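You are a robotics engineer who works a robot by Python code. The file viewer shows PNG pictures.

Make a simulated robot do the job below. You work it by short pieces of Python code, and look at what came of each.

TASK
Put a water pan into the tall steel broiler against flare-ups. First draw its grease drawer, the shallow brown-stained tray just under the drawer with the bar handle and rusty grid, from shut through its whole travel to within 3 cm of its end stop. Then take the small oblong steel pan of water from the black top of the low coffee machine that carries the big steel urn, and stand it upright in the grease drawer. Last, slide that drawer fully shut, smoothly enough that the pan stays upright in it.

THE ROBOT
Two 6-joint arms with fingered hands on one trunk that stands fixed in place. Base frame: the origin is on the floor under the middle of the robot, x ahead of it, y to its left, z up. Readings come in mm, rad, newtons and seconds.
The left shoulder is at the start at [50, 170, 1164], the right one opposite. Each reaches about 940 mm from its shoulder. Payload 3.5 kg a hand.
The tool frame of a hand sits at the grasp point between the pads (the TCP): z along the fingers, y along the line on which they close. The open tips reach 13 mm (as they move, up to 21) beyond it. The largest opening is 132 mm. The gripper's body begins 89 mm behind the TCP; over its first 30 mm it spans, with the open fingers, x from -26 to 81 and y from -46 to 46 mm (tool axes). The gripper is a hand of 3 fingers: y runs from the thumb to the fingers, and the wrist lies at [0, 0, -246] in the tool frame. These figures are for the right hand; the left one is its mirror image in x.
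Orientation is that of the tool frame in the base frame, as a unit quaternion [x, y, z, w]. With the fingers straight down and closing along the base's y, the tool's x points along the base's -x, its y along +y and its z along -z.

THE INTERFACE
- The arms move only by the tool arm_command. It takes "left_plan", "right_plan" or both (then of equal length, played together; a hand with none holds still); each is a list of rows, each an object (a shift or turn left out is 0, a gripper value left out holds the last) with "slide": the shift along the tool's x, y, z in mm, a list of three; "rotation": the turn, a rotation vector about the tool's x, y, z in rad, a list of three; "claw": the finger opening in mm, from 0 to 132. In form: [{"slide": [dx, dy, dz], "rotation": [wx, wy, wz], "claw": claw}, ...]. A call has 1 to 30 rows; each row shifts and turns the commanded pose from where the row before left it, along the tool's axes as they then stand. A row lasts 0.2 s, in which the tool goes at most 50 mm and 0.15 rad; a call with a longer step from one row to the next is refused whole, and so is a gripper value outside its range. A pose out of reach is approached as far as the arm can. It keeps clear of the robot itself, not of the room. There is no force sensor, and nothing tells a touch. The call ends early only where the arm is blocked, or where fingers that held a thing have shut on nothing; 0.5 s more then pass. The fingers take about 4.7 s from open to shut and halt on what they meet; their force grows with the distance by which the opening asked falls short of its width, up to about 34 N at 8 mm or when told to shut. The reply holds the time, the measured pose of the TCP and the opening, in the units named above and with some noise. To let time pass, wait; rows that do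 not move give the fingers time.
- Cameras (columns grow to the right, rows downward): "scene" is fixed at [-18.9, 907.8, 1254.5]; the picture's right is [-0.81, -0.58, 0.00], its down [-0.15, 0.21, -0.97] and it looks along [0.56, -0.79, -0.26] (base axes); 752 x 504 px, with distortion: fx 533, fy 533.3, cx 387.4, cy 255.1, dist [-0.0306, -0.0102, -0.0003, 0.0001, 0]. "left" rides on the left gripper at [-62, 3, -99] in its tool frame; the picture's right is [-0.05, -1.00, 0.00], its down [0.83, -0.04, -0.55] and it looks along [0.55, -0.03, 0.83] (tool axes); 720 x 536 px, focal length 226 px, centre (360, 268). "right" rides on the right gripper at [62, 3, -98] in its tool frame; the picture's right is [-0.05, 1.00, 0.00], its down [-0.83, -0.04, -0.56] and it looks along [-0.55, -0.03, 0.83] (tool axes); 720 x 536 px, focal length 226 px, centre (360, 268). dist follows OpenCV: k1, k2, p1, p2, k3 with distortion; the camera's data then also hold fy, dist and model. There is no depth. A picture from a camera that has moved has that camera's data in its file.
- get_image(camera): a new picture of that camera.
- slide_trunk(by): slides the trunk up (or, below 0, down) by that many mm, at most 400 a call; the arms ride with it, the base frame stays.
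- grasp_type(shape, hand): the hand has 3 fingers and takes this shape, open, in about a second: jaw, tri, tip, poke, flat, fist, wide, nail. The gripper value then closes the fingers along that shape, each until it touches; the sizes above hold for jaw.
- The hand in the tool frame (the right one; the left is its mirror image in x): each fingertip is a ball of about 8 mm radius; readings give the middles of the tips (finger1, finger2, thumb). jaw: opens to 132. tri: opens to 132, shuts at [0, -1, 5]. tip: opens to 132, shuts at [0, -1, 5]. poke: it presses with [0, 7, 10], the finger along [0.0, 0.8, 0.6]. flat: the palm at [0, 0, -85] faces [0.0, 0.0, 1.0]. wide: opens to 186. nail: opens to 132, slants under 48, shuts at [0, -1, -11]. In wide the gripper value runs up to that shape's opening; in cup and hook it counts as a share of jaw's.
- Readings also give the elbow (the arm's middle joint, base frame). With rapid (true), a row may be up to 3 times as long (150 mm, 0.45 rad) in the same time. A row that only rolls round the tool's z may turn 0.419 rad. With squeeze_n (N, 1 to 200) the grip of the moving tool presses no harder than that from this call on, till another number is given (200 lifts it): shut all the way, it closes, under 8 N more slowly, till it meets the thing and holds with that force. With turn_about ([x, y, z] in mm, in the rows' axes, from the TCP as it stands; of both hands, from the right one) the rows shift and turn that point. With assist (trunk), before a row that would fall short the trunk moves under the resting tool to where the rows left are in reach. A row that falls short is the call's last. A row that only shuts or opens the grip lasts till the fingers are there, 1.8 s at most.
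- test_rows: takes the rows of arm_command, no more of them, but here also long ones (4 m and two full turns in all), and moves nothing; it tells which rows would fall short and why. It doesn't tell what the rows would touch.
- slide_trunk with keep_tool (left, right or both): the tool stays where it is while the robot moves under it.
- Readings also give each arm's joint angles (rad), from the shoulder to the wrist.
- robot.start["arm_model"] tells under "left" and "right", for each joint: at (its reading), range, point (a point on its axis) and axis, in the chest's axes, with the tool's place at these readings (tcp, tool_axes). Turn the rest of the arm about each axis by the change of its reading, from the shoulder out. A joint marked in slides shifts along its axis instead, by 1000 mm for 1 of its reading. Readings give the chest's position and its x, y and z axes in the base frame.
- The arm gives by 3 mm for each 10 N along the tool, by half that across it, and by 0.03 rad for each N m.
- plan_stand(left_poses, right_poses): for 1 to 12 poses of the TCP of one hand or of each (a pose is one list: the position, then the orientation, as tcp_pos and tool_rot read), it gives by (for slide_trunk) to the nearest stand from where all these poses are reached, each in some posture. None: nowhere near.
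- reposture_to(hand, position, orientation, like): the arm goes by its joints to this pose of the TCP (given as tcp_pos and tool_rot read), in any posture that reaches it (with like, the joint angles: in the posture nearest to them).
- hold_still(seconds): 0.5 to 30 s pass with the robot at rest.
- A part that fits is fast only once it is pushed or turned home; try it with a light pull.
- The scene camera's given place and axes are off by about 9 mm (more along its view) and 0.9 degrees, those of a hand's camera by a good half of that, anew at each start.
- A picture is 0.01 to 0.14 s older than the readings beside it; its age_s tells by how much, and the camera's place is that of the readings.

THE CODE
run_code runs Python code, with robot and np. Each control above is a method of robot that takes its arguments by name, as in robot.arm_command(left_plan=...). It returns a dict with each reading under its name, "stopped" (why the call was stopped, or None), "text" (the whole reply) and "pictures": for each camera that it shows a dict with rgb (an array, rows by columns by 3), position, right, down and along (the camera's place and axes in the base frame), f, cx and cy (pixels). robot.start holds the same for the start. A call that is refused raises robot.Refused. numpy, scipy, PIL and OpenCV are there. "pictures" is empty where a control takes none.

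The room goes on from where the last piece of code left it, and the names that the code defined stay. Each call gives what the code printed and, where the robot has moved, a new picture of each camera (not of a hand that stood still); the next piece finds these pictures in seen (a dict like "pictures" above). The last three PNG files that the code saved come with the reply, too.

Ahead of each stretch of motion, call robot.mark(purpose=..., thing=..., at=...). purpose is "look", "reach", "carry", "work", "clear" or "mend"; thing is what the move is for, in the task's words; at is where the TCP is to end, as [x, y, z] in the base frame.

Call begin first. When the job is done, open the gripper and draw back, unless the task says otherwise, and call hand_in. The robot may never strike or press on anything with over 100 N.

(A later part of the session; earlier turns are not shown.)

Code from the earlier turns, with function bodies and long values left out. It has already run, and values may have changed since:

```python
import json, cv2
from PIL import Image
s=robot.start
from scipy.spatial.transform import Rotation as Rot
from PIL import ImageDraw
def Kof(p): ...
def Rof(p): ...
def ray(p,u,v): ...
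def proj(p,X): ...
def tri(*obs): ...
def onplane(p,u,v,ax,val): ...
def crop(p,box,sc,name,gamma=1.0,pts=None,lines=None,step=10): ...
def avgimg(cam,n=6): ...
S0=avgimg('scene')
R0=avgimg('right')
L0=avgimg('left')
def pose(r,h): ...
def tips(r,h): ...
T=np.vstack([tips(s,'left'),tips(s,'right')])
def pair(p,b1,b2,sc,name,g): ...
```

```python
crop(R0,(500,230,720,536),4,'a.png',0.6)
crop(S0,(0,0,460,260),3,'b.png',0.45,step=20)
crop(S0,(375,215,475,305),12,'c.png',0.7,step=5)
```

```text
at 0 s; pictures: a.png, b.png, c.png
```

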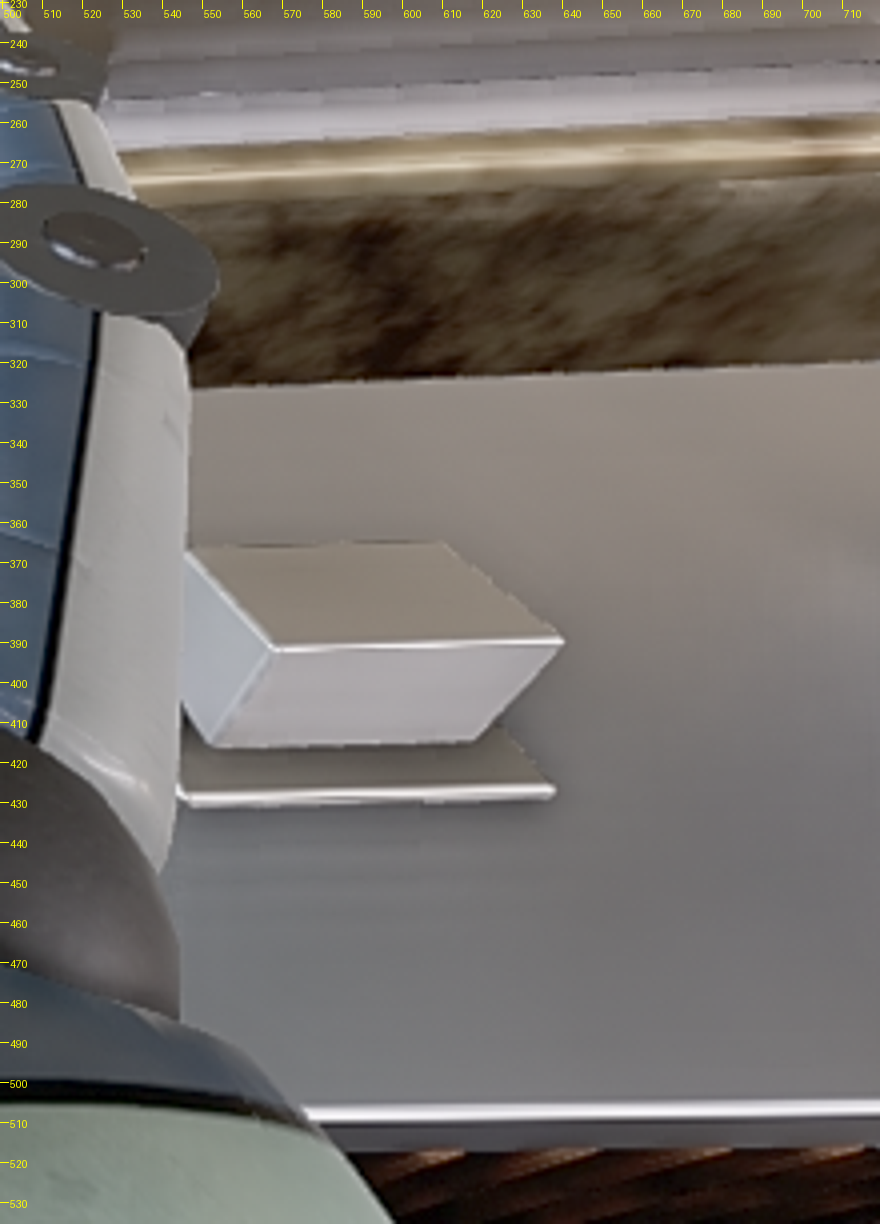

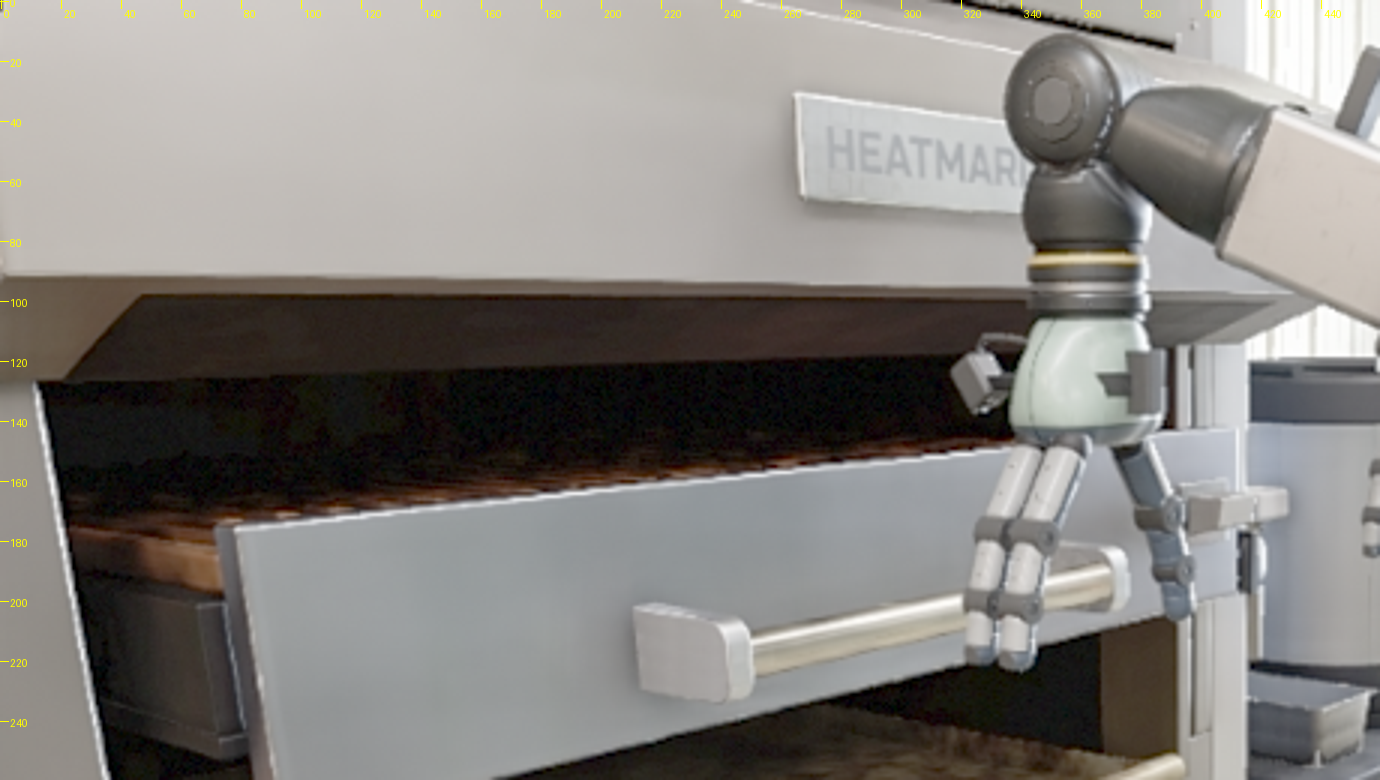

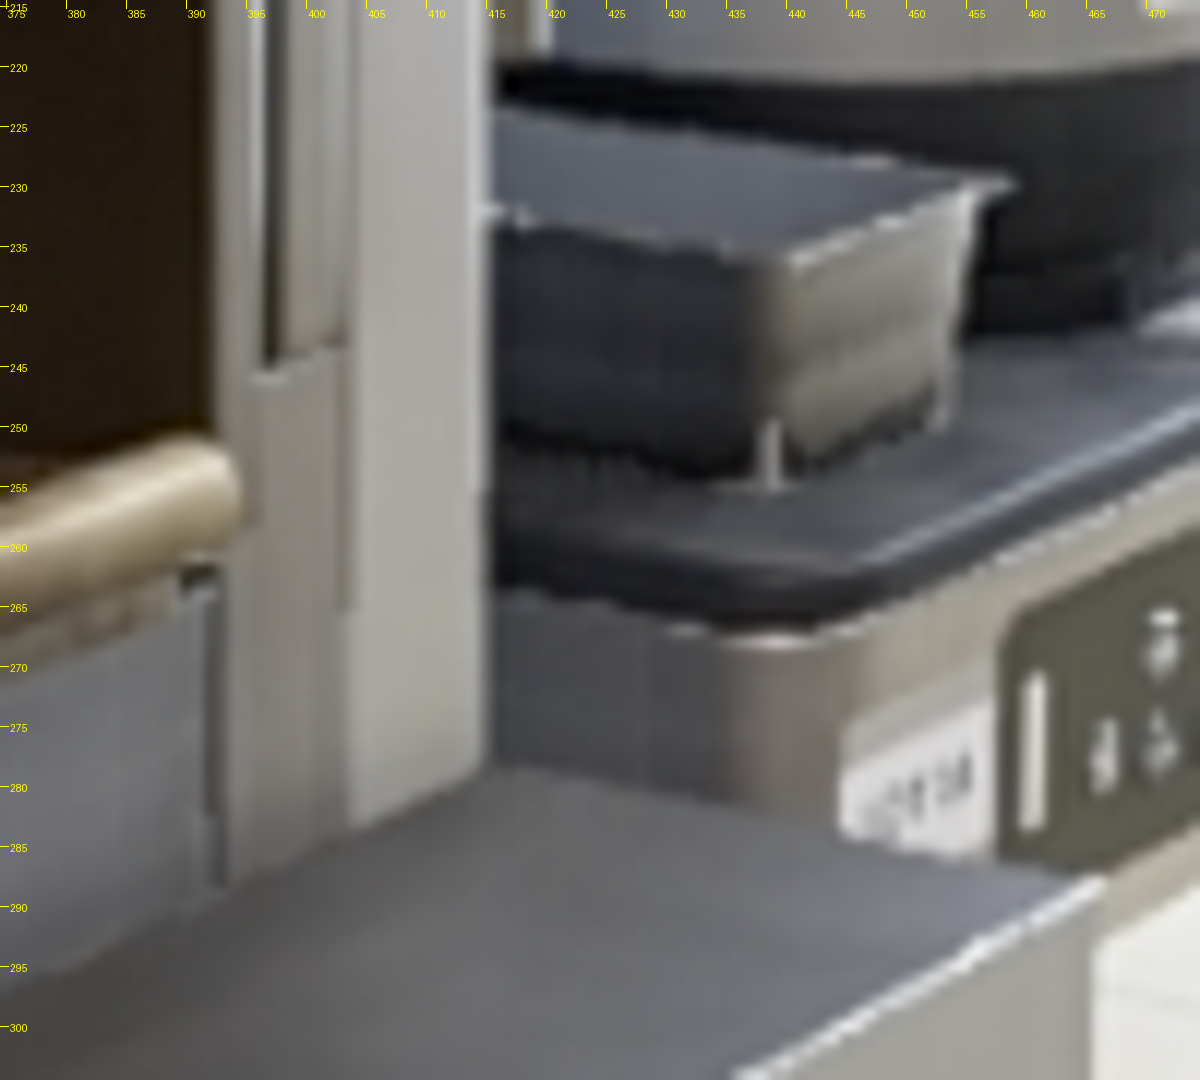

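```python
from scipy.optimize import least_squares
from scipy.ndimage import map_coordinates, gaussian_filter1d
def edgepts(p,a,b,mode,w=3.5,n=25,keep=4):
    g=p['rgb'].astype(float).mean(2);a=np.array(a,float);b=np.array(b,float);t=(b-a)/np.linalg.norm(b-a);nn=np.array([-t[1],t[0]])
    ss=np.arange(-w,w+.01,.1);off=[];ls=np.linspace(0,1,n)
    for l in ls:
        c=a+(b-a)*l
        pr=np.mean([map_coordinates(g,[c[1]+k*t[1]+ss*nn[1],c[0]+k*t[0]+ss*nn[0]],order=1,mode='nearest') for k in range(-3,4)],0)
        pr=gaussian_filter1d(pr,5)
        v=pr if mode=='ridge' else np.abs(np.gradient(pr))
        off.append(ss[np.argmax(v)])
    off=np.array(off);m=np.ones(n,bool);deg=2 if 'dist' in p else 1
    for i in range(4):
        co=np.polyfit(ls[m],off[m],deg);r=off-np.polyval(co,ls);m=np.abs(r)<=max(0.3,2*np.median(np.abs(r)))
    if np.std(r[m])>0.35: print('noisy',a,b,np.std(r[m]))
    return [a+(b-a)*l+nn*np.polyval(co,l) for l in np.linspace(0,1,keep)]
def corr(p,c):
    q=dict(p);R=Rof(p);u,_,vt=np.linalg.svd(R);R=u@vt
    q['position']=np.array(p['position'])+R.T@c[:3]
    R2=(R.T@Rot.from_rotvec(c[3:]).as_matrix()).T
    q['right'],q['down'],q['along']=R2;return q
views={'S0':('scene',S0),'R0':('right',R0),'L0':('left',L0)}
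nomL=np.array([[-12,73.6,4.7],[12,73.6,4.7],[0,-75.2,3.7]]);nomR=np.array([[12,74,4.8],[-12,74,4.7],[0,-75.4,3.6]])
pL,RL=pose(s,'left');pR,RR=pose(s,'right');TL=pL+RL.apply(nomL);TR=pR+RR.apply(nomR)
fixed=[('S0',TL[0],(326.3,215.6),.7),('S0',TL[1],(338.3,217.4),.7),('S0',TL[2],(391.7,201.5),.7),('S0',TR[0],(466.6,182.6),.7),('S0',TR[1],(457,181.7),.7),('S0',TR[2],(491.9,174.8),.7),
('R0',TR[0],(488.5,239.5),1.5),('R0',TR[1],(478,274),1.5),('R0',TR[2],(229.5,271),1.5),('L0',TL[0],(206,230),1.5),('L0',TL[1],(220.5,269),1.5),('L0',TL[2],(505,263.5),1.5)]
floor=[[(379.8,132.3),(440.7,128.7)],[(544,119.5),(277.3,120.7)],[(370.5,77),(436.5,175)],[(326.7,97),(477.3,165.3)],[(326.2,121.2),(487,145.7)],[(419,113.3),(399.3,142)],[(519.5,110),(304.2,132.2)],[(552,109.7),(272.6,128.6)],[(416.7,83),(399.7,166.7)]]
points={f'fl{i}':[('R0',*a),('L0',*b)] for i,(a,b) in enumerate(floor)}
points.update(shelf=[('S0',466.3,288),('R0',350,190),('L0',689.5,134)],edge=[('S0',415,278),('R0',358.5,263)],roll=[('S0',390.5,255.5),('R0',446.5,278)],pan=[('S0',440,236.3),('R0',279,298)],c1=[('S0',403,243.5),('R0',389,297)],c3=[('S0',403.3,283.5),('R0',384,262.5)],c4=[('S0',393,288.5),('R0',408,261)],light=[('R0',401,7),('L0',429,216.3)],blk=[('S0',406.5,165.3),('R0',640,389.5)])
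lines={ # name:(axis,[(view,pts)])
'shelf':(1,[('S0',edgepts(S0,(95,497),(460,291.5),'ridge')),('R0',edgepts(R0,(360,189),(710,168),'ridge')),('L0',edgepts(L0,(100,99),(430,118.5),'ridge')),]),
'dtop':(1,[('S0',edgepts(S0,(85,174.7),(330,150),'ridge')),('R0',edgepts(R0,(585,508),(712,506.3),'ridge'))]),
'dbot':(1,[('S0',edgepts(S0,(100,275.3),(315,222),'edge')),('R0',edgepts(R0,(555,326.3),(712,320),'edge'))]),
'hood':(1,[('S0',edgepts(S0,(50,92),(330,95.7),'edge',2.5))]),
'vr':(2,[('S0',edgepts(S0,(415.3,222),(415,272),'edge',2)+edgepts(S0,(416,122),(416,138),'edge',2,keep=2)),('R0',edgepts(R0,(358.3,270),(357.5,375),'edge',2))]),
'vl':(2,[('S0',edgepts(S0,(13.5,135),(59,380),'edge',4))]),
}
def solve(views,fixed,points,lines,verbose=True):
    cams=['scene','right','left'];pn=list(points);ln=list(lines)
    x0=[np.zeros(19)]
    for n in pn: x0.append(tri(*[(views[v][1],u,w) for v,u,w in points[n]])[0])
    for n in ln:
        ax,ob=lines[n];X=onplane(views[ob[0][0]][1],*ob[0][1][0],0,650);x0.append(np.delete(X,ax))
    x0=np.concatenate(x0)
    def res(x,rep=False):
        C={c:x[6*i:6*i+6]*[1,1,1,.001,.001,.001] for i,c in enumerate(cams)};yaw=x[18]*.001
        V={k:corr(p,C[c]) for k,(c,p) in views.items()};r=[]
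        r+=list(C['scene']/[7,7,14,.011,.011,.011]);r+=list(C['right']/[4,4,9,.007,.007,.007]);r+=list(C['left']/[4,4,9,.007,.007,.007])
        for v,X,uv,sg in fixed:
            e=(proj(V[v],X)[0]-uv);r+=list(e/sg)
            if rep:print('fix',v,e,end='; ')
        k=19;out={}
        for n in pn:
            X=x[k:k+3];k+=3;es=[proj(V[v],X)[0]-(u,w) for v,u,w in points[n]];r+=list(np.ravel(es)/.7);out[n]=X
            if n.startswith('fl'): r.append(X[2]/2)
            if rep:print(n,X,np.ravel(es))
        for n in ln:
            ax,ob=lines[n];X=np.insert(x[k:k+2],ax,[700,200,1000][ax]);r.append((x[k]-650)/500);k+=2
            d=Rot.from_rotvec([0,0,yaw]).apply(np.eye(3)[ax]);es=[];out['L'+n]=X
            for v,pts in ob:
                nrm=np.cross(X-V[v]['position'],d);nrm/=np.linalg.norm(nrm)
                es+=[ray(V[v],*q)[1]@nrm*V[v]['f'] for q in pts]
            r+=list(np.array(es)/.4)
            if rep:print(n,X,np.array(es))
        if rep: return C,yaw,V,out
        return np.array(r)
    so=least_squares(res,x0,loss='soft_l1',f_scale=2)
    return res(so.x,True)
CAL,yaw,V,OUT=solve(views,fixed,points,lines)
for c in CAL:print(c,CAL[c][:3],np.degrees(CAL[c][3:]).round(2).tolist())
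print('yaw',np.degrees(yaw))
```

```text
noisy [358.3 270. ] [357.5 375. ] 0.5535363599635615
fix S0 [-0.2  0.1]; fix S0 [0.2 0.2]; fix S0 [0.4 0. ]; fix S0 [-0.  -0.4]; fix S0 [-0.3 -0.4]; fix S0 [-0.  -0.5]; fix R0 [-0.2 -0.8]; fix R0 [0.3 0.3]; fix R0 [ 0.3 -0.2]; fix L0 [ 0.  -1.7]; fix L0 [0.3 1. ]; fix L0 [-0.5  0.1]; fl0 [ 519.8 -100.4    0.3] [-0.6 -0.  -0.5 -0.1]
fl1 [513.  631.2   0.3] [-0.4 -0.4 -0.4 -0.2]
fl2 [ 322.3 -133.    -0.1] [0.2 0.  0.2 0.1]
fl3 [ 376.8 -322.3   -0.1] [0.2 0.  0.2 0.1]
fl4 [ 463.  -337.7    0. ] [-0.   0.1 -0.   0.1]
fl5 [457.9  75.9  -0. ] [ 0.1 -0.1  0.1 -0.1]
fl6 [473.5 514.2  -0.1] [0.1 0.2 0.1 0.2]
fl7 [480.6 655.3  -0.1] [0.1 0.1 0.1 0.1]
fl8 [352.5  57.8  -0.1] [ 0.1 -0.1  0.2 -0.2]
shelf [ 553.1 -204.9  826.1] [-0.4  0.1 -0.  -0.5  0.2 -0.1]
edge [ 698.4 -200.   826.5] [0.1 0.1 0.  0.1]
roll [673.5 -58.3 922.6] [0.3 0.3 0.1 0.3]
pan [ 709.8 -340.6  909.2] [-0.3 -0.2 -0.1 -0.2]
c1 [ 701.8 -149.3  928.9] [0. 0. 0. 0.]
c3 [ 700.5 -148.8  825.4] [-0.1 -0.  -0.  -0.1]
c4 [ 698.9 -101.   826.2] [-0.2 -0.2 -0.1 -0.2]
light [202.9 -52.2 262.3] [-0.   0.1 -0.   0.2]
blk [ 602.7  -18.  1136.4] [0.2 0.5 0.  0.1]
shelf [553.1 200.  824.3] [-0.   0.   0.   0.1 -0.1 -0.1 -0.   0.  -0.   0.   0.1  0.1]
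dtop [ 670.1  200.  1175.5] [-0.2  0.   0.1  0.1  0.1  0.  -0.  -0.1]
dbot [ 637.6  200.  1055.6] [-0.2  0.   0.1  0.1  0.1  0.  -0.  -0.1]
hood [ 650.   200.  1275.2] [-0.   0.1  0.1 -0.3]
vr [ 698.4 -198.1 1000. ] [ 0.1  0.  -0.  -0.1 -0.1  0.  -0.1 -0.   0.   0.1]
vl [ 650.   674.3 1000. ] [-0.1  0.   0.  -0. ]
scene [3.5 2.8 1.7] [-0.22, -0.69, 0.21]
right [  4.6  -1.3 -15.5] [-0.14, -0.37, 0.22]
left [-0.6 -1.1  5.9] [-0.3, 0.14, 0.09]
yaw 0.09914736022248515
at 0 s; pictures: none, as the robot has not moved
```

```python
S,Rc,Lc=V['S0'],V['R0'],V['L0']
def cyl(obs,x0):
    d=Rot.from_rotvec([0,0,yaw]).apply([0,1,0])
    def f(x):
        r=[]
        for p,pts in obs:
            for q in pts:
                o,v=ray(p,*q);n=np.cross(v,d);n/=np.linalg.norm(n);r.append(abs((np.array([x[0],200,x[1]])-o)@n)-x[2])
        return r
    so=least_squares(f,x0);return so.x,np.array(so.fun)
e=[(S,edgepts(S0,(110,353),(380,254.5),'edge',3)),(S,edgepts(S0,(110,371.5),(380,265),'edge',2.5)),(Rc,edgepts(R0,(545,266.7),(712,257.7),'edge',2.5)),(Rc,edgepts(R0,(550,280),(712,272.5),'edge',2.5))]
print('roll',cyl(e,[673,922,10]))
h=[(S,edgepts(S0,(255,211.3),(315,199),'edge',3)),(S,edgepts(S0,(255,224.5),(315,211.3),'edge',3)),(Lc,edgepts(L0,(100,39),(600,73),'edge',5))]
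print('bar',cyl(h,[580,1118,10]))
for n,(p,u,v,ax,val) in dict(rollL=(S,99.5,365,0,673.5),trayLbot=(S,99,381.5,0,673.5),trayLtop=(S,95,364,0,678),pantop=(S,61.5,393.5,0,698.5),dLtop=(S,78.5,175.5,0,637.6),dLbot=(S,95,276.3,0,637.6),dRtop=(S,412,143,0,637.6),dRbot=(S,412,197,0,637.6),barL=(S,249,219,0,580),barR=(S,372,192,0,580),hoodL=(S,0,91,1,715),hoodR=(S,438,98,1,-200),shelfL=(S,2,467,2,825)).items(): print(n,onplane(p,u,v,ax,val))
yl=onplane(S,99,381.5,0,673.5)[1]
print('side top',onplane(S,52,340,1,yl),onplane(S,94,364,1,yl),'side bot',onplane(S,55,357,1,yl),onplane(S,96,381,1,yl))
for z in [909]:
    print([onplane(Rc,u,v,2,z) for u,v in [(279,298),(298,356.5),(253,358),(244,299)]], onplane(S,459,229.7,2,z),onplane(S,416,223.5,2,z),onplane(S,416,232.3,2,z))
print('panb',tri((S,439,255.3),(Rc,283,281.5)))
print('top',tri((S,443,262),(Rc,301,266)))
crop(S0,(60,170,420,400),4,'a.png',0.6,lines=[q for p,q in e+h if p is S],step=20)
crop(R0,(0,230,340,536),4,'b.png',0.6,step=20)
crop(R0,(230,265,320,375),10,'c.png',0.55,step=5)
```

```text
roll (array([671.7, 923.5,  10.3]), array([ 0. ,  0.4, -0.8, -4.5,  0.1, -0.4, -1.3, -2.7,  0.9,  1. ,  1.2,  1.3,  0.7,  1. ,  1.3,  1.7]))
bar (array([ 575.3, 1102.2,    8.5]), array([-0.5, -0.1,  0.2,  0.4,  0.3, -0.1, -0.2, -0. ,  0.1,  0. , -0. , -0.1]))
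rollL [673.5 613.6 923. ]
trayLbot [673.5 618.  900.1]
trayLtop [678.  617.3 924.6]
pantop [698.5 657.6 891.5]
dLtop [ 637.6  617.3 1179.8]
dLbot [ 637.6  616.4 1055.5]
dRtop [ 637.6  -90.3 1177.8]
dRbot [ 637.6  -91.4 1058.2]
barL [ 580.   417.9 1100.4]
barR [ 580.   129.7 1102.5]
hoodL [ 545.8  715.  1271.6]
hoodR [ 638.7 -200.  1274.3]
shelfL [700.7 741.5 825. ]
side top [809.9 618.  924.7] [679.5 618.  924.4] side bot [811.1 618.  896.5] [682.6 618.  897.9]
[array([ 710.5, -340.7,  909. ]), array([ 879.1, -343. ,  909. ]), array([ 879. , -442.9,  909. ]), array([ 709.3, -403.3,  909. ])] [ 705.1 -442.7  909. ] [ 855.9 -444.6  909. ] [ 789.9 -343.5  909. ]
panb (array([ 718. , -352.6,  850.1]), [0.2, 0.2])
top (array([ 682.5, -310.4,  847.4]), [2.4, 2.4])
at 0 s; pictures: a.png, b.png, c.png
```

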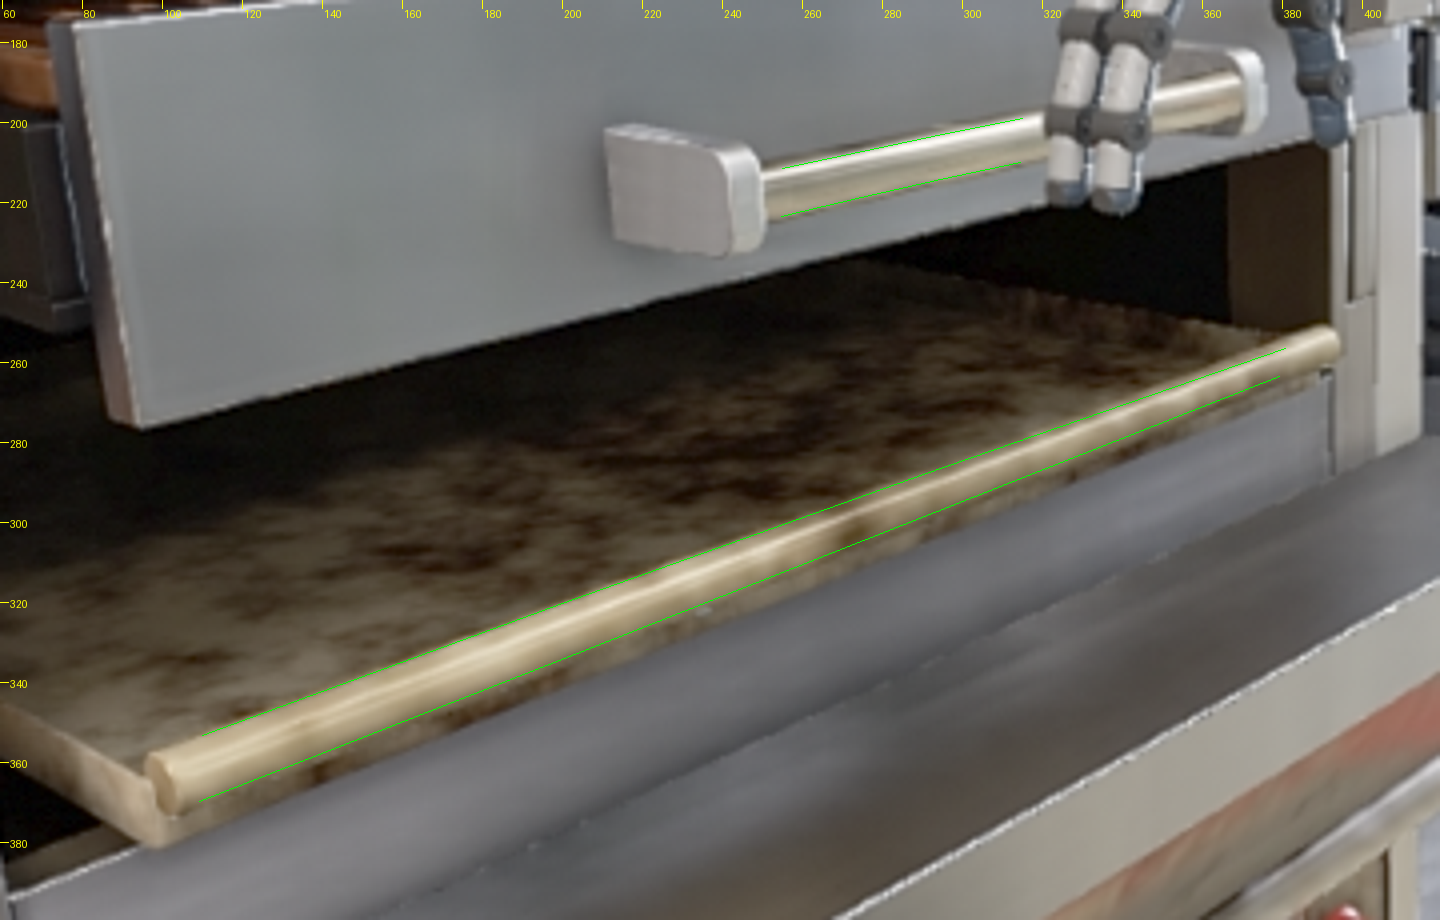

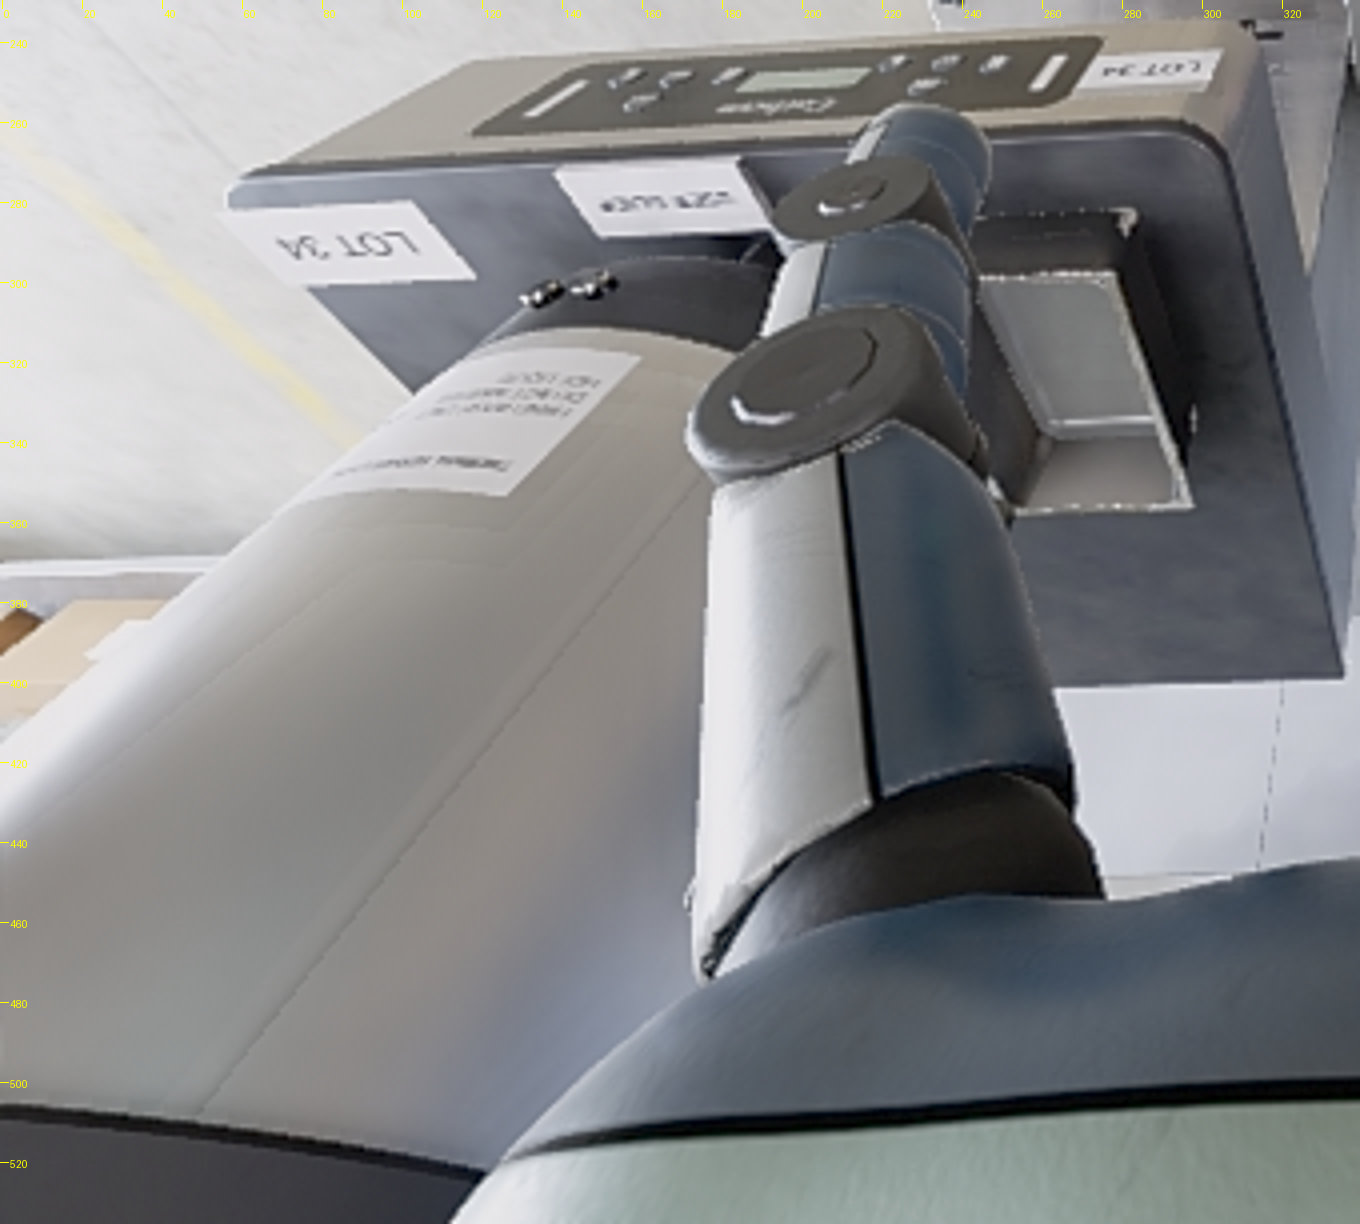

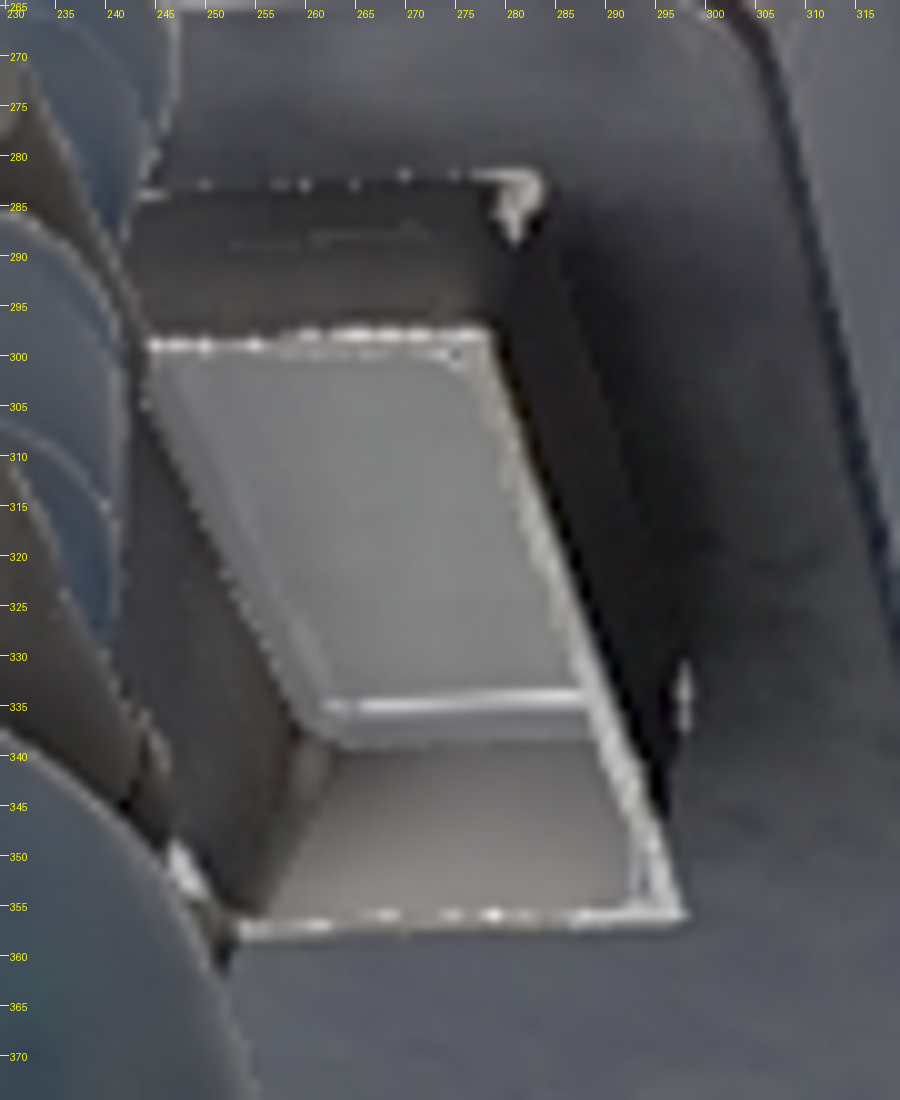

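```python
from scipy.spatial.transform import Slerp
from scipy.interpolate import CubicSpline, BPoly
def Rtray(a):
    a=np.radians(a);z=np.array([np.cos(a),0,-np.sin(a)]);y=np.array([np.sin(a),0,np.cos(a)]);return Rot.from_matrix(np.c_[np.cross(y,z),y,z])
def Rpan(a,yw=0):
    a=np.radians(a);z=np.array([np.cos(a),0,-np.sin(a)]);y=np.array([0,1.,0]);return Rot.from_euler('z',yw,degrees=True)*Rot.from_matrix(np.c_[np.cross(y,z),y,z])
def torows(p0,R0_,poses,claws=None):
    rows=[];p,R=np.array(p0,float),R0_
    for i,(q,Q) in enumerate(poses):
        r={'slide':R.inv().apply(q-p).tolist(),'rotation':(R.inv()*Q).as_rotvec().tolist()}
        if claws is not None: r['claw']=float(claws if np.isscalar(claws) else claws[i])
        rows.append(r);p,R=np.array(q,float),Q
    return rows
def ease(n,ramp=0.3):
    t=(np.arange(n)+.5)/n;v=np.minimum(1,np.minimum(t,1-t)/ramp);v=np.sin(v*np.pi/2);return np.cumsum(v)/v.sum()
def bez(P,ss):
    B=BPoly(np.array(P,float)[:,None,:],[0,1]);t=np.linspace(0,1,400);X=B(t);L=np.r_[0,np.cumsum(np.linalg.norm(np.diff(X,axis=0),axis=1))]
    return B(np.interp(np.array(ss)*L[-1],L,t))
BOX=dict(shelf=([553,-205,700],[700,745,826]),colR=([698,-200,0],[1500,-100,1900]),colL=([698,657,0],[1500,745,1900]),panel=([698,-200,0],[1500,745,892]),upper=([638,-91,1056],[1300,617,1180]),handle=([558,110,1080],[638,437,1124]),block=([598,-70,1100],[638,-10,1142]),knob=([660,-180,1030],[700,-120,1100]),hood=([632,-205,1230],[800,745,1450]),coffee=([665,-900,700],[1150,-300,849]))
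def handpts(h,w):
    m=1 if h=='right' else -1;P=[]
    for x,sg in [(12,1),(-12,1),(0,-1)]:
        for t in np.linspace(0,1,4): P.append([x,sg*(w/2+8+t*4),10-55*t,11])
        for t in np.linspace(0,1,4): P.append([x,sg*((w/2+12)*(1-t)+32*t),-45-44*t,12])
    for x in(-18,18):
        for y in(-36,0,36):
            for z in(-99,-128):P.append([x,y,z,13])
    P.append([m*66,3,-104,24])
    for z in np.arange(-150,-250,-24):P.append([0,0,z,36 if z>-220 else 42])
    return np.array(P,float)
def clearance(h,poses,ws,boxes=None,zs=1164):
    boxes=boxes or BOX;best={};sh=np.array([50,170 if h=='left' else -170,zs]);rr=[];pit=[]
    for i,(p,R) in enumerate(poses):
        H=handpts(h,ws if np.isscalar(ws) else ws[i]);X=p+R.apply(H[:,:3]);rad=H[:,3];W=p+R.apply([0,0,-246])
        A=sh+np.linspace(.2,.85,10)[:,None]*(W-sh);X=np.vstack([X,A]);rad=np.r_[rad,np.full(10,60)]
        rr.append(np.linalg.norm(W-sh));pit.append(np.degrees(np.arccos((W-sh)@R.apply([0,0,1])/rr[-1])))
        for n,(lo,hi) in boxes.items():
            d=(np.linalg.norm(np.maximum(0,np.maximum(np.array(lo)-X,X-np.array(hi))),axis=1)-rad).min()
            if n not in best or d<best[n][0]:best[n]=(round(d),i)
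    print({k:v for k,v in best.items() if v[0]<80},'r',round(min(rr)),round(max(rr)),'pitch',round(min(pit)),round(max(pit)))
def rowmax(rows): return max(np.linalg.norm(r['slide']) for r in rows),max(np.linalg.norm(r['rotation']) for r in rows)
CMD={'left':pose(s,'left'),'right':pose(s,'right')}
RG=Rtray(45);roll=np.array([671.5,582,922.5]);zG=RG.apply([0,0,1])
pre=roll-55*zG
n=20;ss=ease(n);p0,r0=CMD['left']
X=bez([p0,[470,420,1080],pre-110*zG,pre],ss);sl=Slerp([0,1],Rot.concatenate([r0,RG]))
poses=[(x,sl(t)) for x,t in zip(X,np.r_[np.clip(ease(n-2),0,1),1,1])]
ws=np.maximum(60,132-5.4*np.arange(1,n+1))
clearance('left',poses,np.r_[132,132,ws[:-2]])
rowsA=torows(p0,r0,poses,ws);print(rowmax(rowsA))
ext=[(roll+3*zG,RG)]+[(roll+3*zG-[d,0,0],RG) for d in (150,250,300,350,400,450)]
clearance('left',ext,30)
print(robot.test_rows(left_plan=torows(p0,r0,poses+ext))['text'])
print('tray side seen to',onplane(S,285,236,2,924))
```

```text
{'colL': (59, 19), 'upper': (17, 17), 'handle': (10, 7), 'hood': (55, 0)} r 447 581 pitch 58 112
(np.float64(26.121448078154195), np.float64(0.12183833541157633))
{'shelf': (60, 0), 'colL': (52, 0), 'panel': (23, 0), 'upper': (22, 0)} r 418 614 pitch 53 83
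left hand would fall short: row 27 (row 27: joint 3 at its end (1 is at the shoulder); short by 41.0 mm and 0.0 rad; the last pose is in reach with the trunk moved by 50.0 mm; with assist the robot looks for a place from which the rows are in reach)
left fingertips at the last pose, as now bent (base frame): [[279.0, 570.0, 971.0], [279.0, 594.0, 971.0], [173.0, 582.0, 866.0]]
tray side seen to [1019.4  -54.1  924. ]
at 0 s; pictures: scene
```

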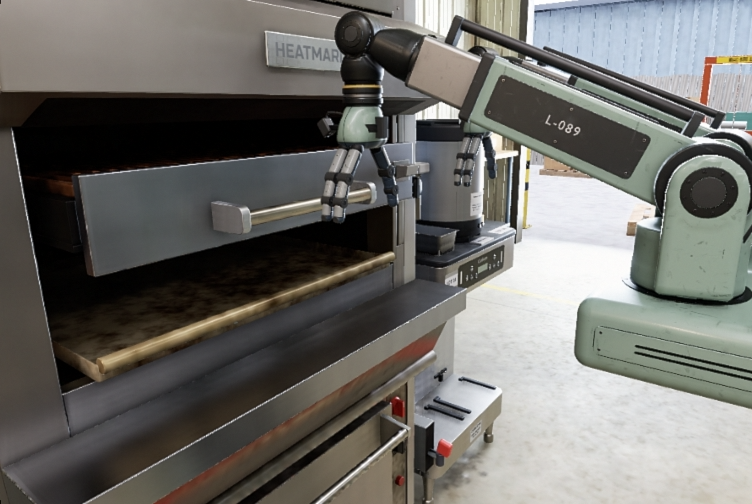

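```python
X=bez([p0,[450,440,1060],pre-110*zG+[-12,0,-18],pre],ss)
poses=[(x,sl(t)) for x,t in zip(X,np.r_[np.clip(ease(n-2),0,1),1,1])]
clearance('left',poses,np.r_[132,132,ws[:-2]])
def show(r,h):
    p,R=pose(r,h);c,C=CMD[h]
    print(h,'stopped',r['stopped'],'t',r['time'],'pos',p,'err',p-c,'roterr(deg,base)',np.degrees((R*C.inv()).as_rotvec()),'w',r[h+'_width'],'tips',r[h+'_fingertips'],'q',r[h+'_joint angles'],'chest',r['chest position'])
def go(h,poses,claws=None,test=True,**kw):
    rows=torows(*CMD[h],poses,claws)
    if test:
        t=robot.test_rows(**{h+'_plan':rows})['text']
        if 'would fall short' in t: print(t);raise Exception('short')
    r=robot.arm_command(**{h+'_plan':rows},**kw);CMD[h]=(np.array(poses[-1][0],float),poses[-1][1]);show(r,h);return r
robot.mark(purpose='reach',thing='grease drawer',at=(roll+3*zG).tolist())
r1=go('left',poses,ws)
print(r1['text'])
```

```text
{'colL': (59, 19), 'upper': (20, 17), 'handle': (20, 7), 'hood': (55, 0)} r 433 581 pitch 58 112
left stopped None t 5.4 pos [631.7 582.8 962.8] err [-0.9  0.8  1.4] roterr(deg,base) [0.  0.5 0.1] w 60.0 tips [[-12.2, 38.3, 4.5], [12.0, 38.4, 4.6], [0.0, -39.2, 4.3]] q [0.791, 1.527, 0.0, 0.161, 0.625, -1.016, -0.984] chest [-0.1, -0.6, 1163.9]
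time: 5.4
left_tcp_pos: [631.7, 582.8, 962.8]
left_tool_rot: [0.654, 0.655, 0.268, 0.267]
left_width: 60.0
left_shape: jaw
left_fingertips: [[-12.2, 38.3, 4.5], [12.0, 38.4, 4.6], [0.0, -39.2, 4.3]]
left_joint angles: [0.791, 1.527, 0.0, 0.161, 0.625, -1.016, -0.984]
left_elbow: [391.3, 512.2, 1143.1]
right_tcp_pos: [525.2, -187.9, 1103.5]
right_tool_rot: [0.0, 1.0, 0.0, 0.0]
right_width: 131.8
right_shape: jaw
right_fingertips: [[12.1, 73.8, 5.1], [-11.7, 74.3, 4.5], [-0.5, -75.8, 3.5]]
right_joint angles: [0.04, 1.943, 0.0, 0.091, 0.0, -1.943, -1.611]
right_elbow: [432.1, -183.6, 1314.9]
left joints allow a turn about the tool's z of: [1.92, -4.014]
trunk travel left (down, up): [-649.0, 61.0]
chest position: [-0.1, -0.6, 1163.9]
chest axes: [[1.0, 0.0, 0.0], [0.0, 1.0, -0.0004], [0.0, 0.0004, 1.0]]
at 5 s; pictures: scene, left
```

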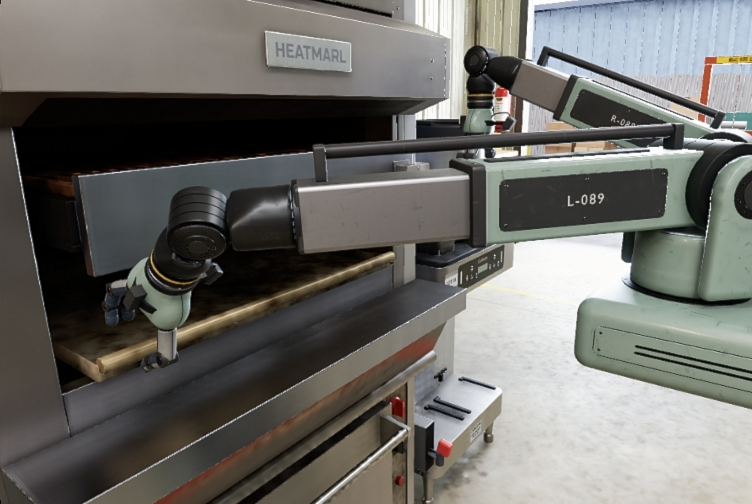

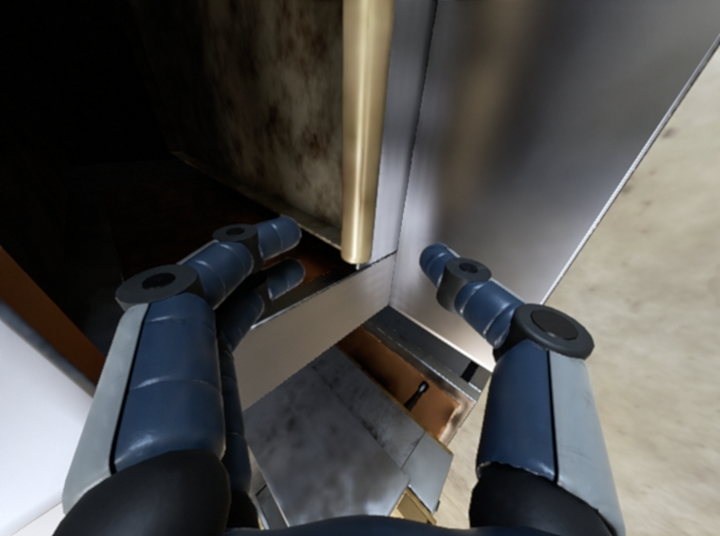

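```python
L1=avgimg('left');S1=avgimg('scene');L1c=corr(L1,CAL['left'])
e2=[(L1c,edgepts(L1,(343,10),(341.5,245),'edge',3)),(L1c,edgepts(L1,(394.5,10),(371.5,245),'edge',3))]
e0=[(S,edgepts(S0,(110,353),(300,284),'edge',2)),(S,edgepts(S0,(110,369.5),(300,294.5),'edge',1.5))]+e[2:]
print(cyl(e0+e2,[673,922,10]))
print('end',tri((L1c,356,261),(S,99.5,365)))
print('rear',onplane(L1c,171,152,2,924),onplane(L1c,171,152,1,618),onplane(L1c,186,153,2,900))
T=tips(r1,'left');print(proj(L1c,T),proj(S,T))
crop(L1,(100,0,460,330),4,'a.png',0.45,pts=proj(L1c,T),lines=[q for p,q in e2],step=20)
crop(S1,(60,230,240,400),6,'b.png',0.6,pts=proj(S,T))
```

```text
(array([671.4, 924.7,  10.8]), array([-1.4, -1.2, -1.2, -1.7, -0.3, -0.5, -0.9, -1.5,  0.9,  1. ,  1.2,  1.3, -0.3, -0. ,  0.3,  0.6,  1.5,  1.3,  1.1,  0.8, -0.1, -0.2, -0.3, -0.4]))
end (array([670.2, 615.5, 925.4]), [0.9, 0.9])
rear [1261.5  613.4  924. ] [1296.3  618.   918.6] [1243.7  614.5  900. ]
[[281.4 232.1]
 [287.8 273.8]
 [438.1 261.5]] [[127.6 313.2]
 [110.2 318.7]
 [146.6 363.7]]
at 5 s; pictures: a.png, b.png
```

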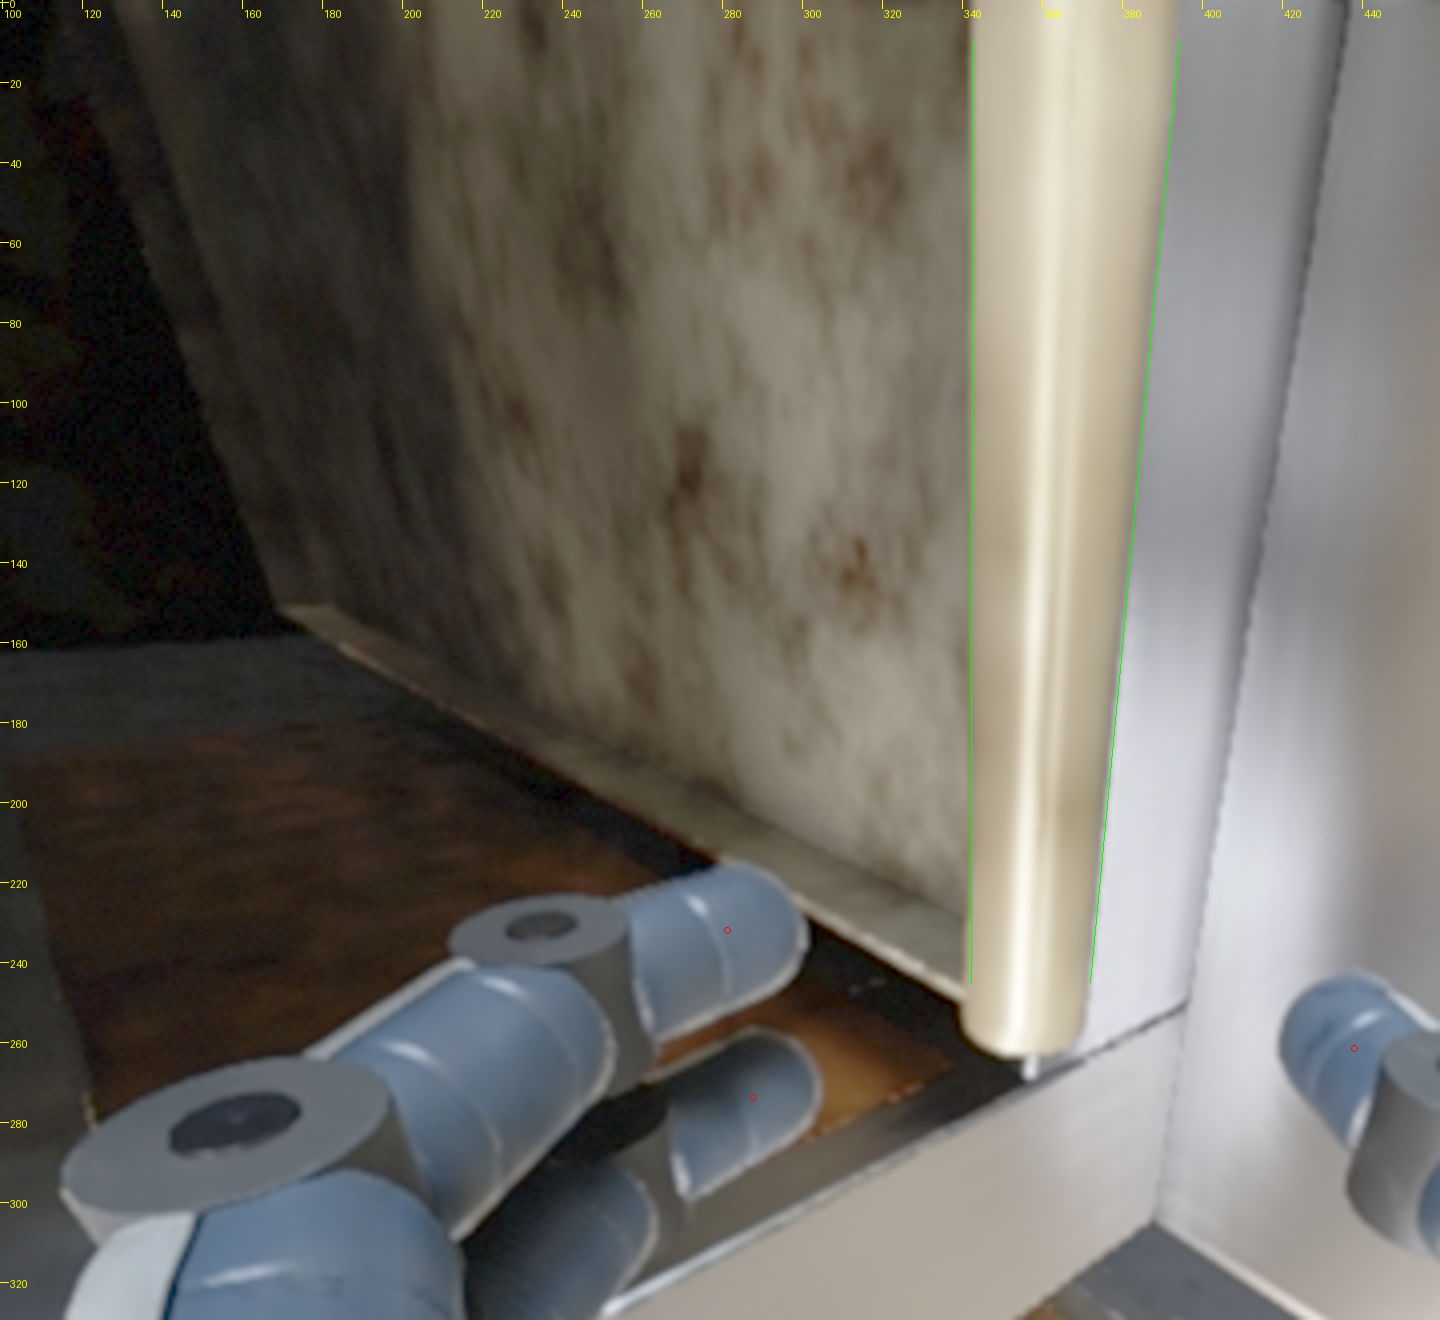

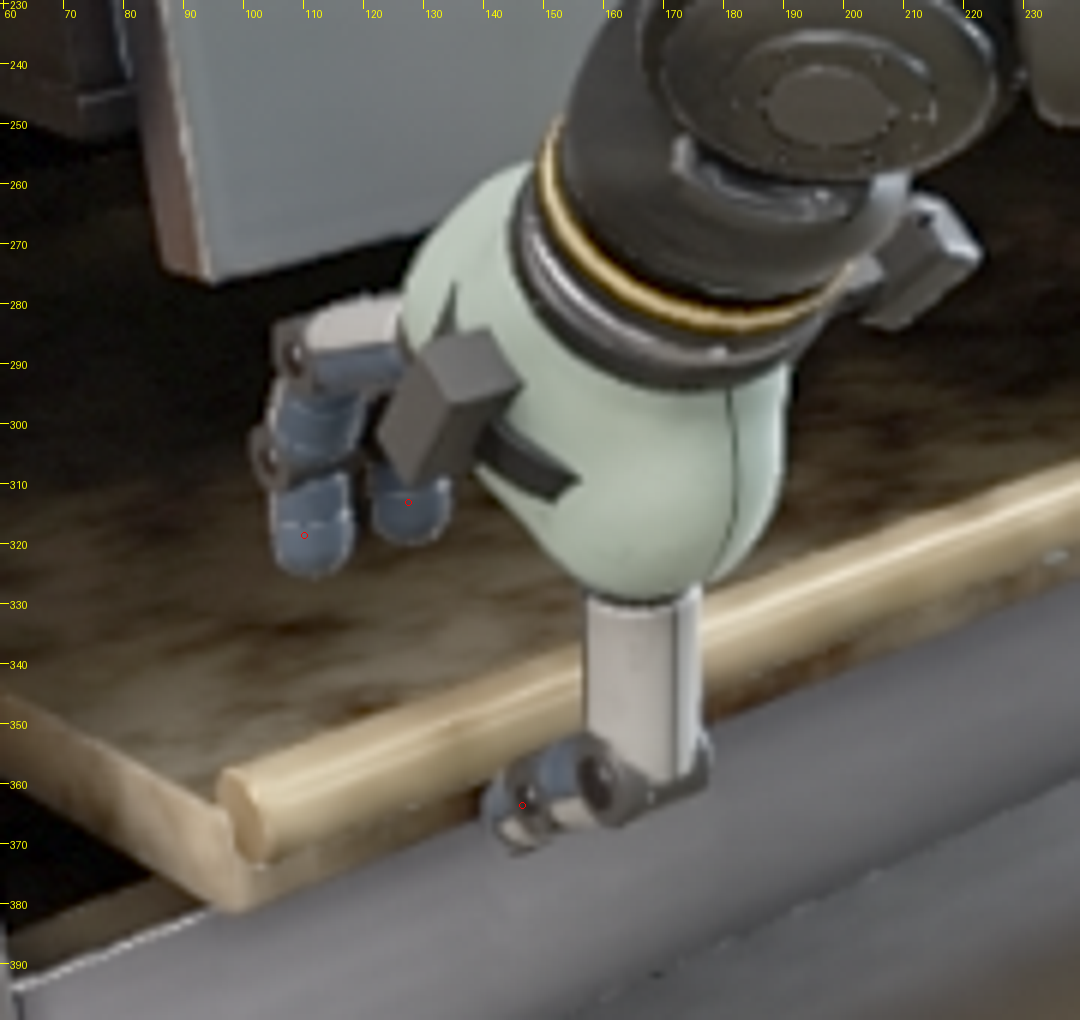

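```python
roll=np.array([671.3,582,924.3]);grip=roll+2.5*zG+[0.5,0,-0.7]
pa=CMD['left'][0]
poses=[(pa+(grip-pa)*t,RG) for t in ease(6,.4)]+[(grip,RG)]
r2=go('left',poses,[60,60,56,51,46,41,0],squeeze_n=20)
```

```text
left stopped None t 8.4 pos [673.6 583.  922.3] err [0.  1.  0.5] roterr(deg,base) [0.  0.2 0.1] w 18.2 tips [[-12.0, 15.6, 5.2], [12.2, 16.9, 5.2], [0.5, -17.7, 4.0]] q [0.742, 1.464, 0.0, 0.194, 0.628, -0.937, -0.983] chest [0.2, -0.5, 1163.9]
at 8 s; pictures: scene, left
```

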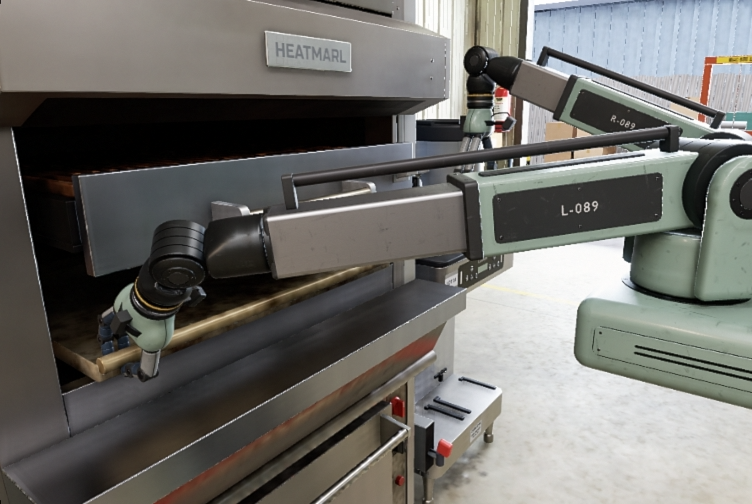

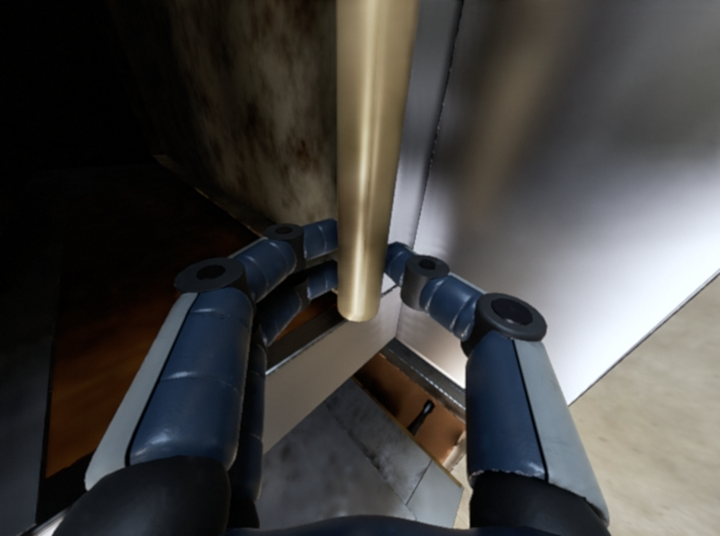

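```python
L2=avgimg('left');S2=avgimg('scene');R2=avgimg('right')
def pull(to,n,ramp=.3):
    pa=CMD['left'][0];pb=grip-[to,0,0]
    return go('left',[(pa+(pb-pa)*t,RG) for t in ease(n,ramp)])
robot.mark(purpose='work',thing='grease drawer',at=(grip-[220,0,0]).tolist())
r3=pull(220,18)
```

```text
left stopped None t 12.5 pos [453.  583.7 923.1] err [-0.6  1.7  1.3] roterr(deg,base) [0.  0.2 0.2] w 18.2 tips [[-11.7, 16.6, 5.1], [12.2, 16.9, 5.2], [0.5, -17.7, 4.0]] q [1.061, 1.433, 0.0, 0.056, 0.754, -1.114, -1.293] chest [-0.7, 0.8, 1163.9]
at 12 s; pictures: scene, left
```

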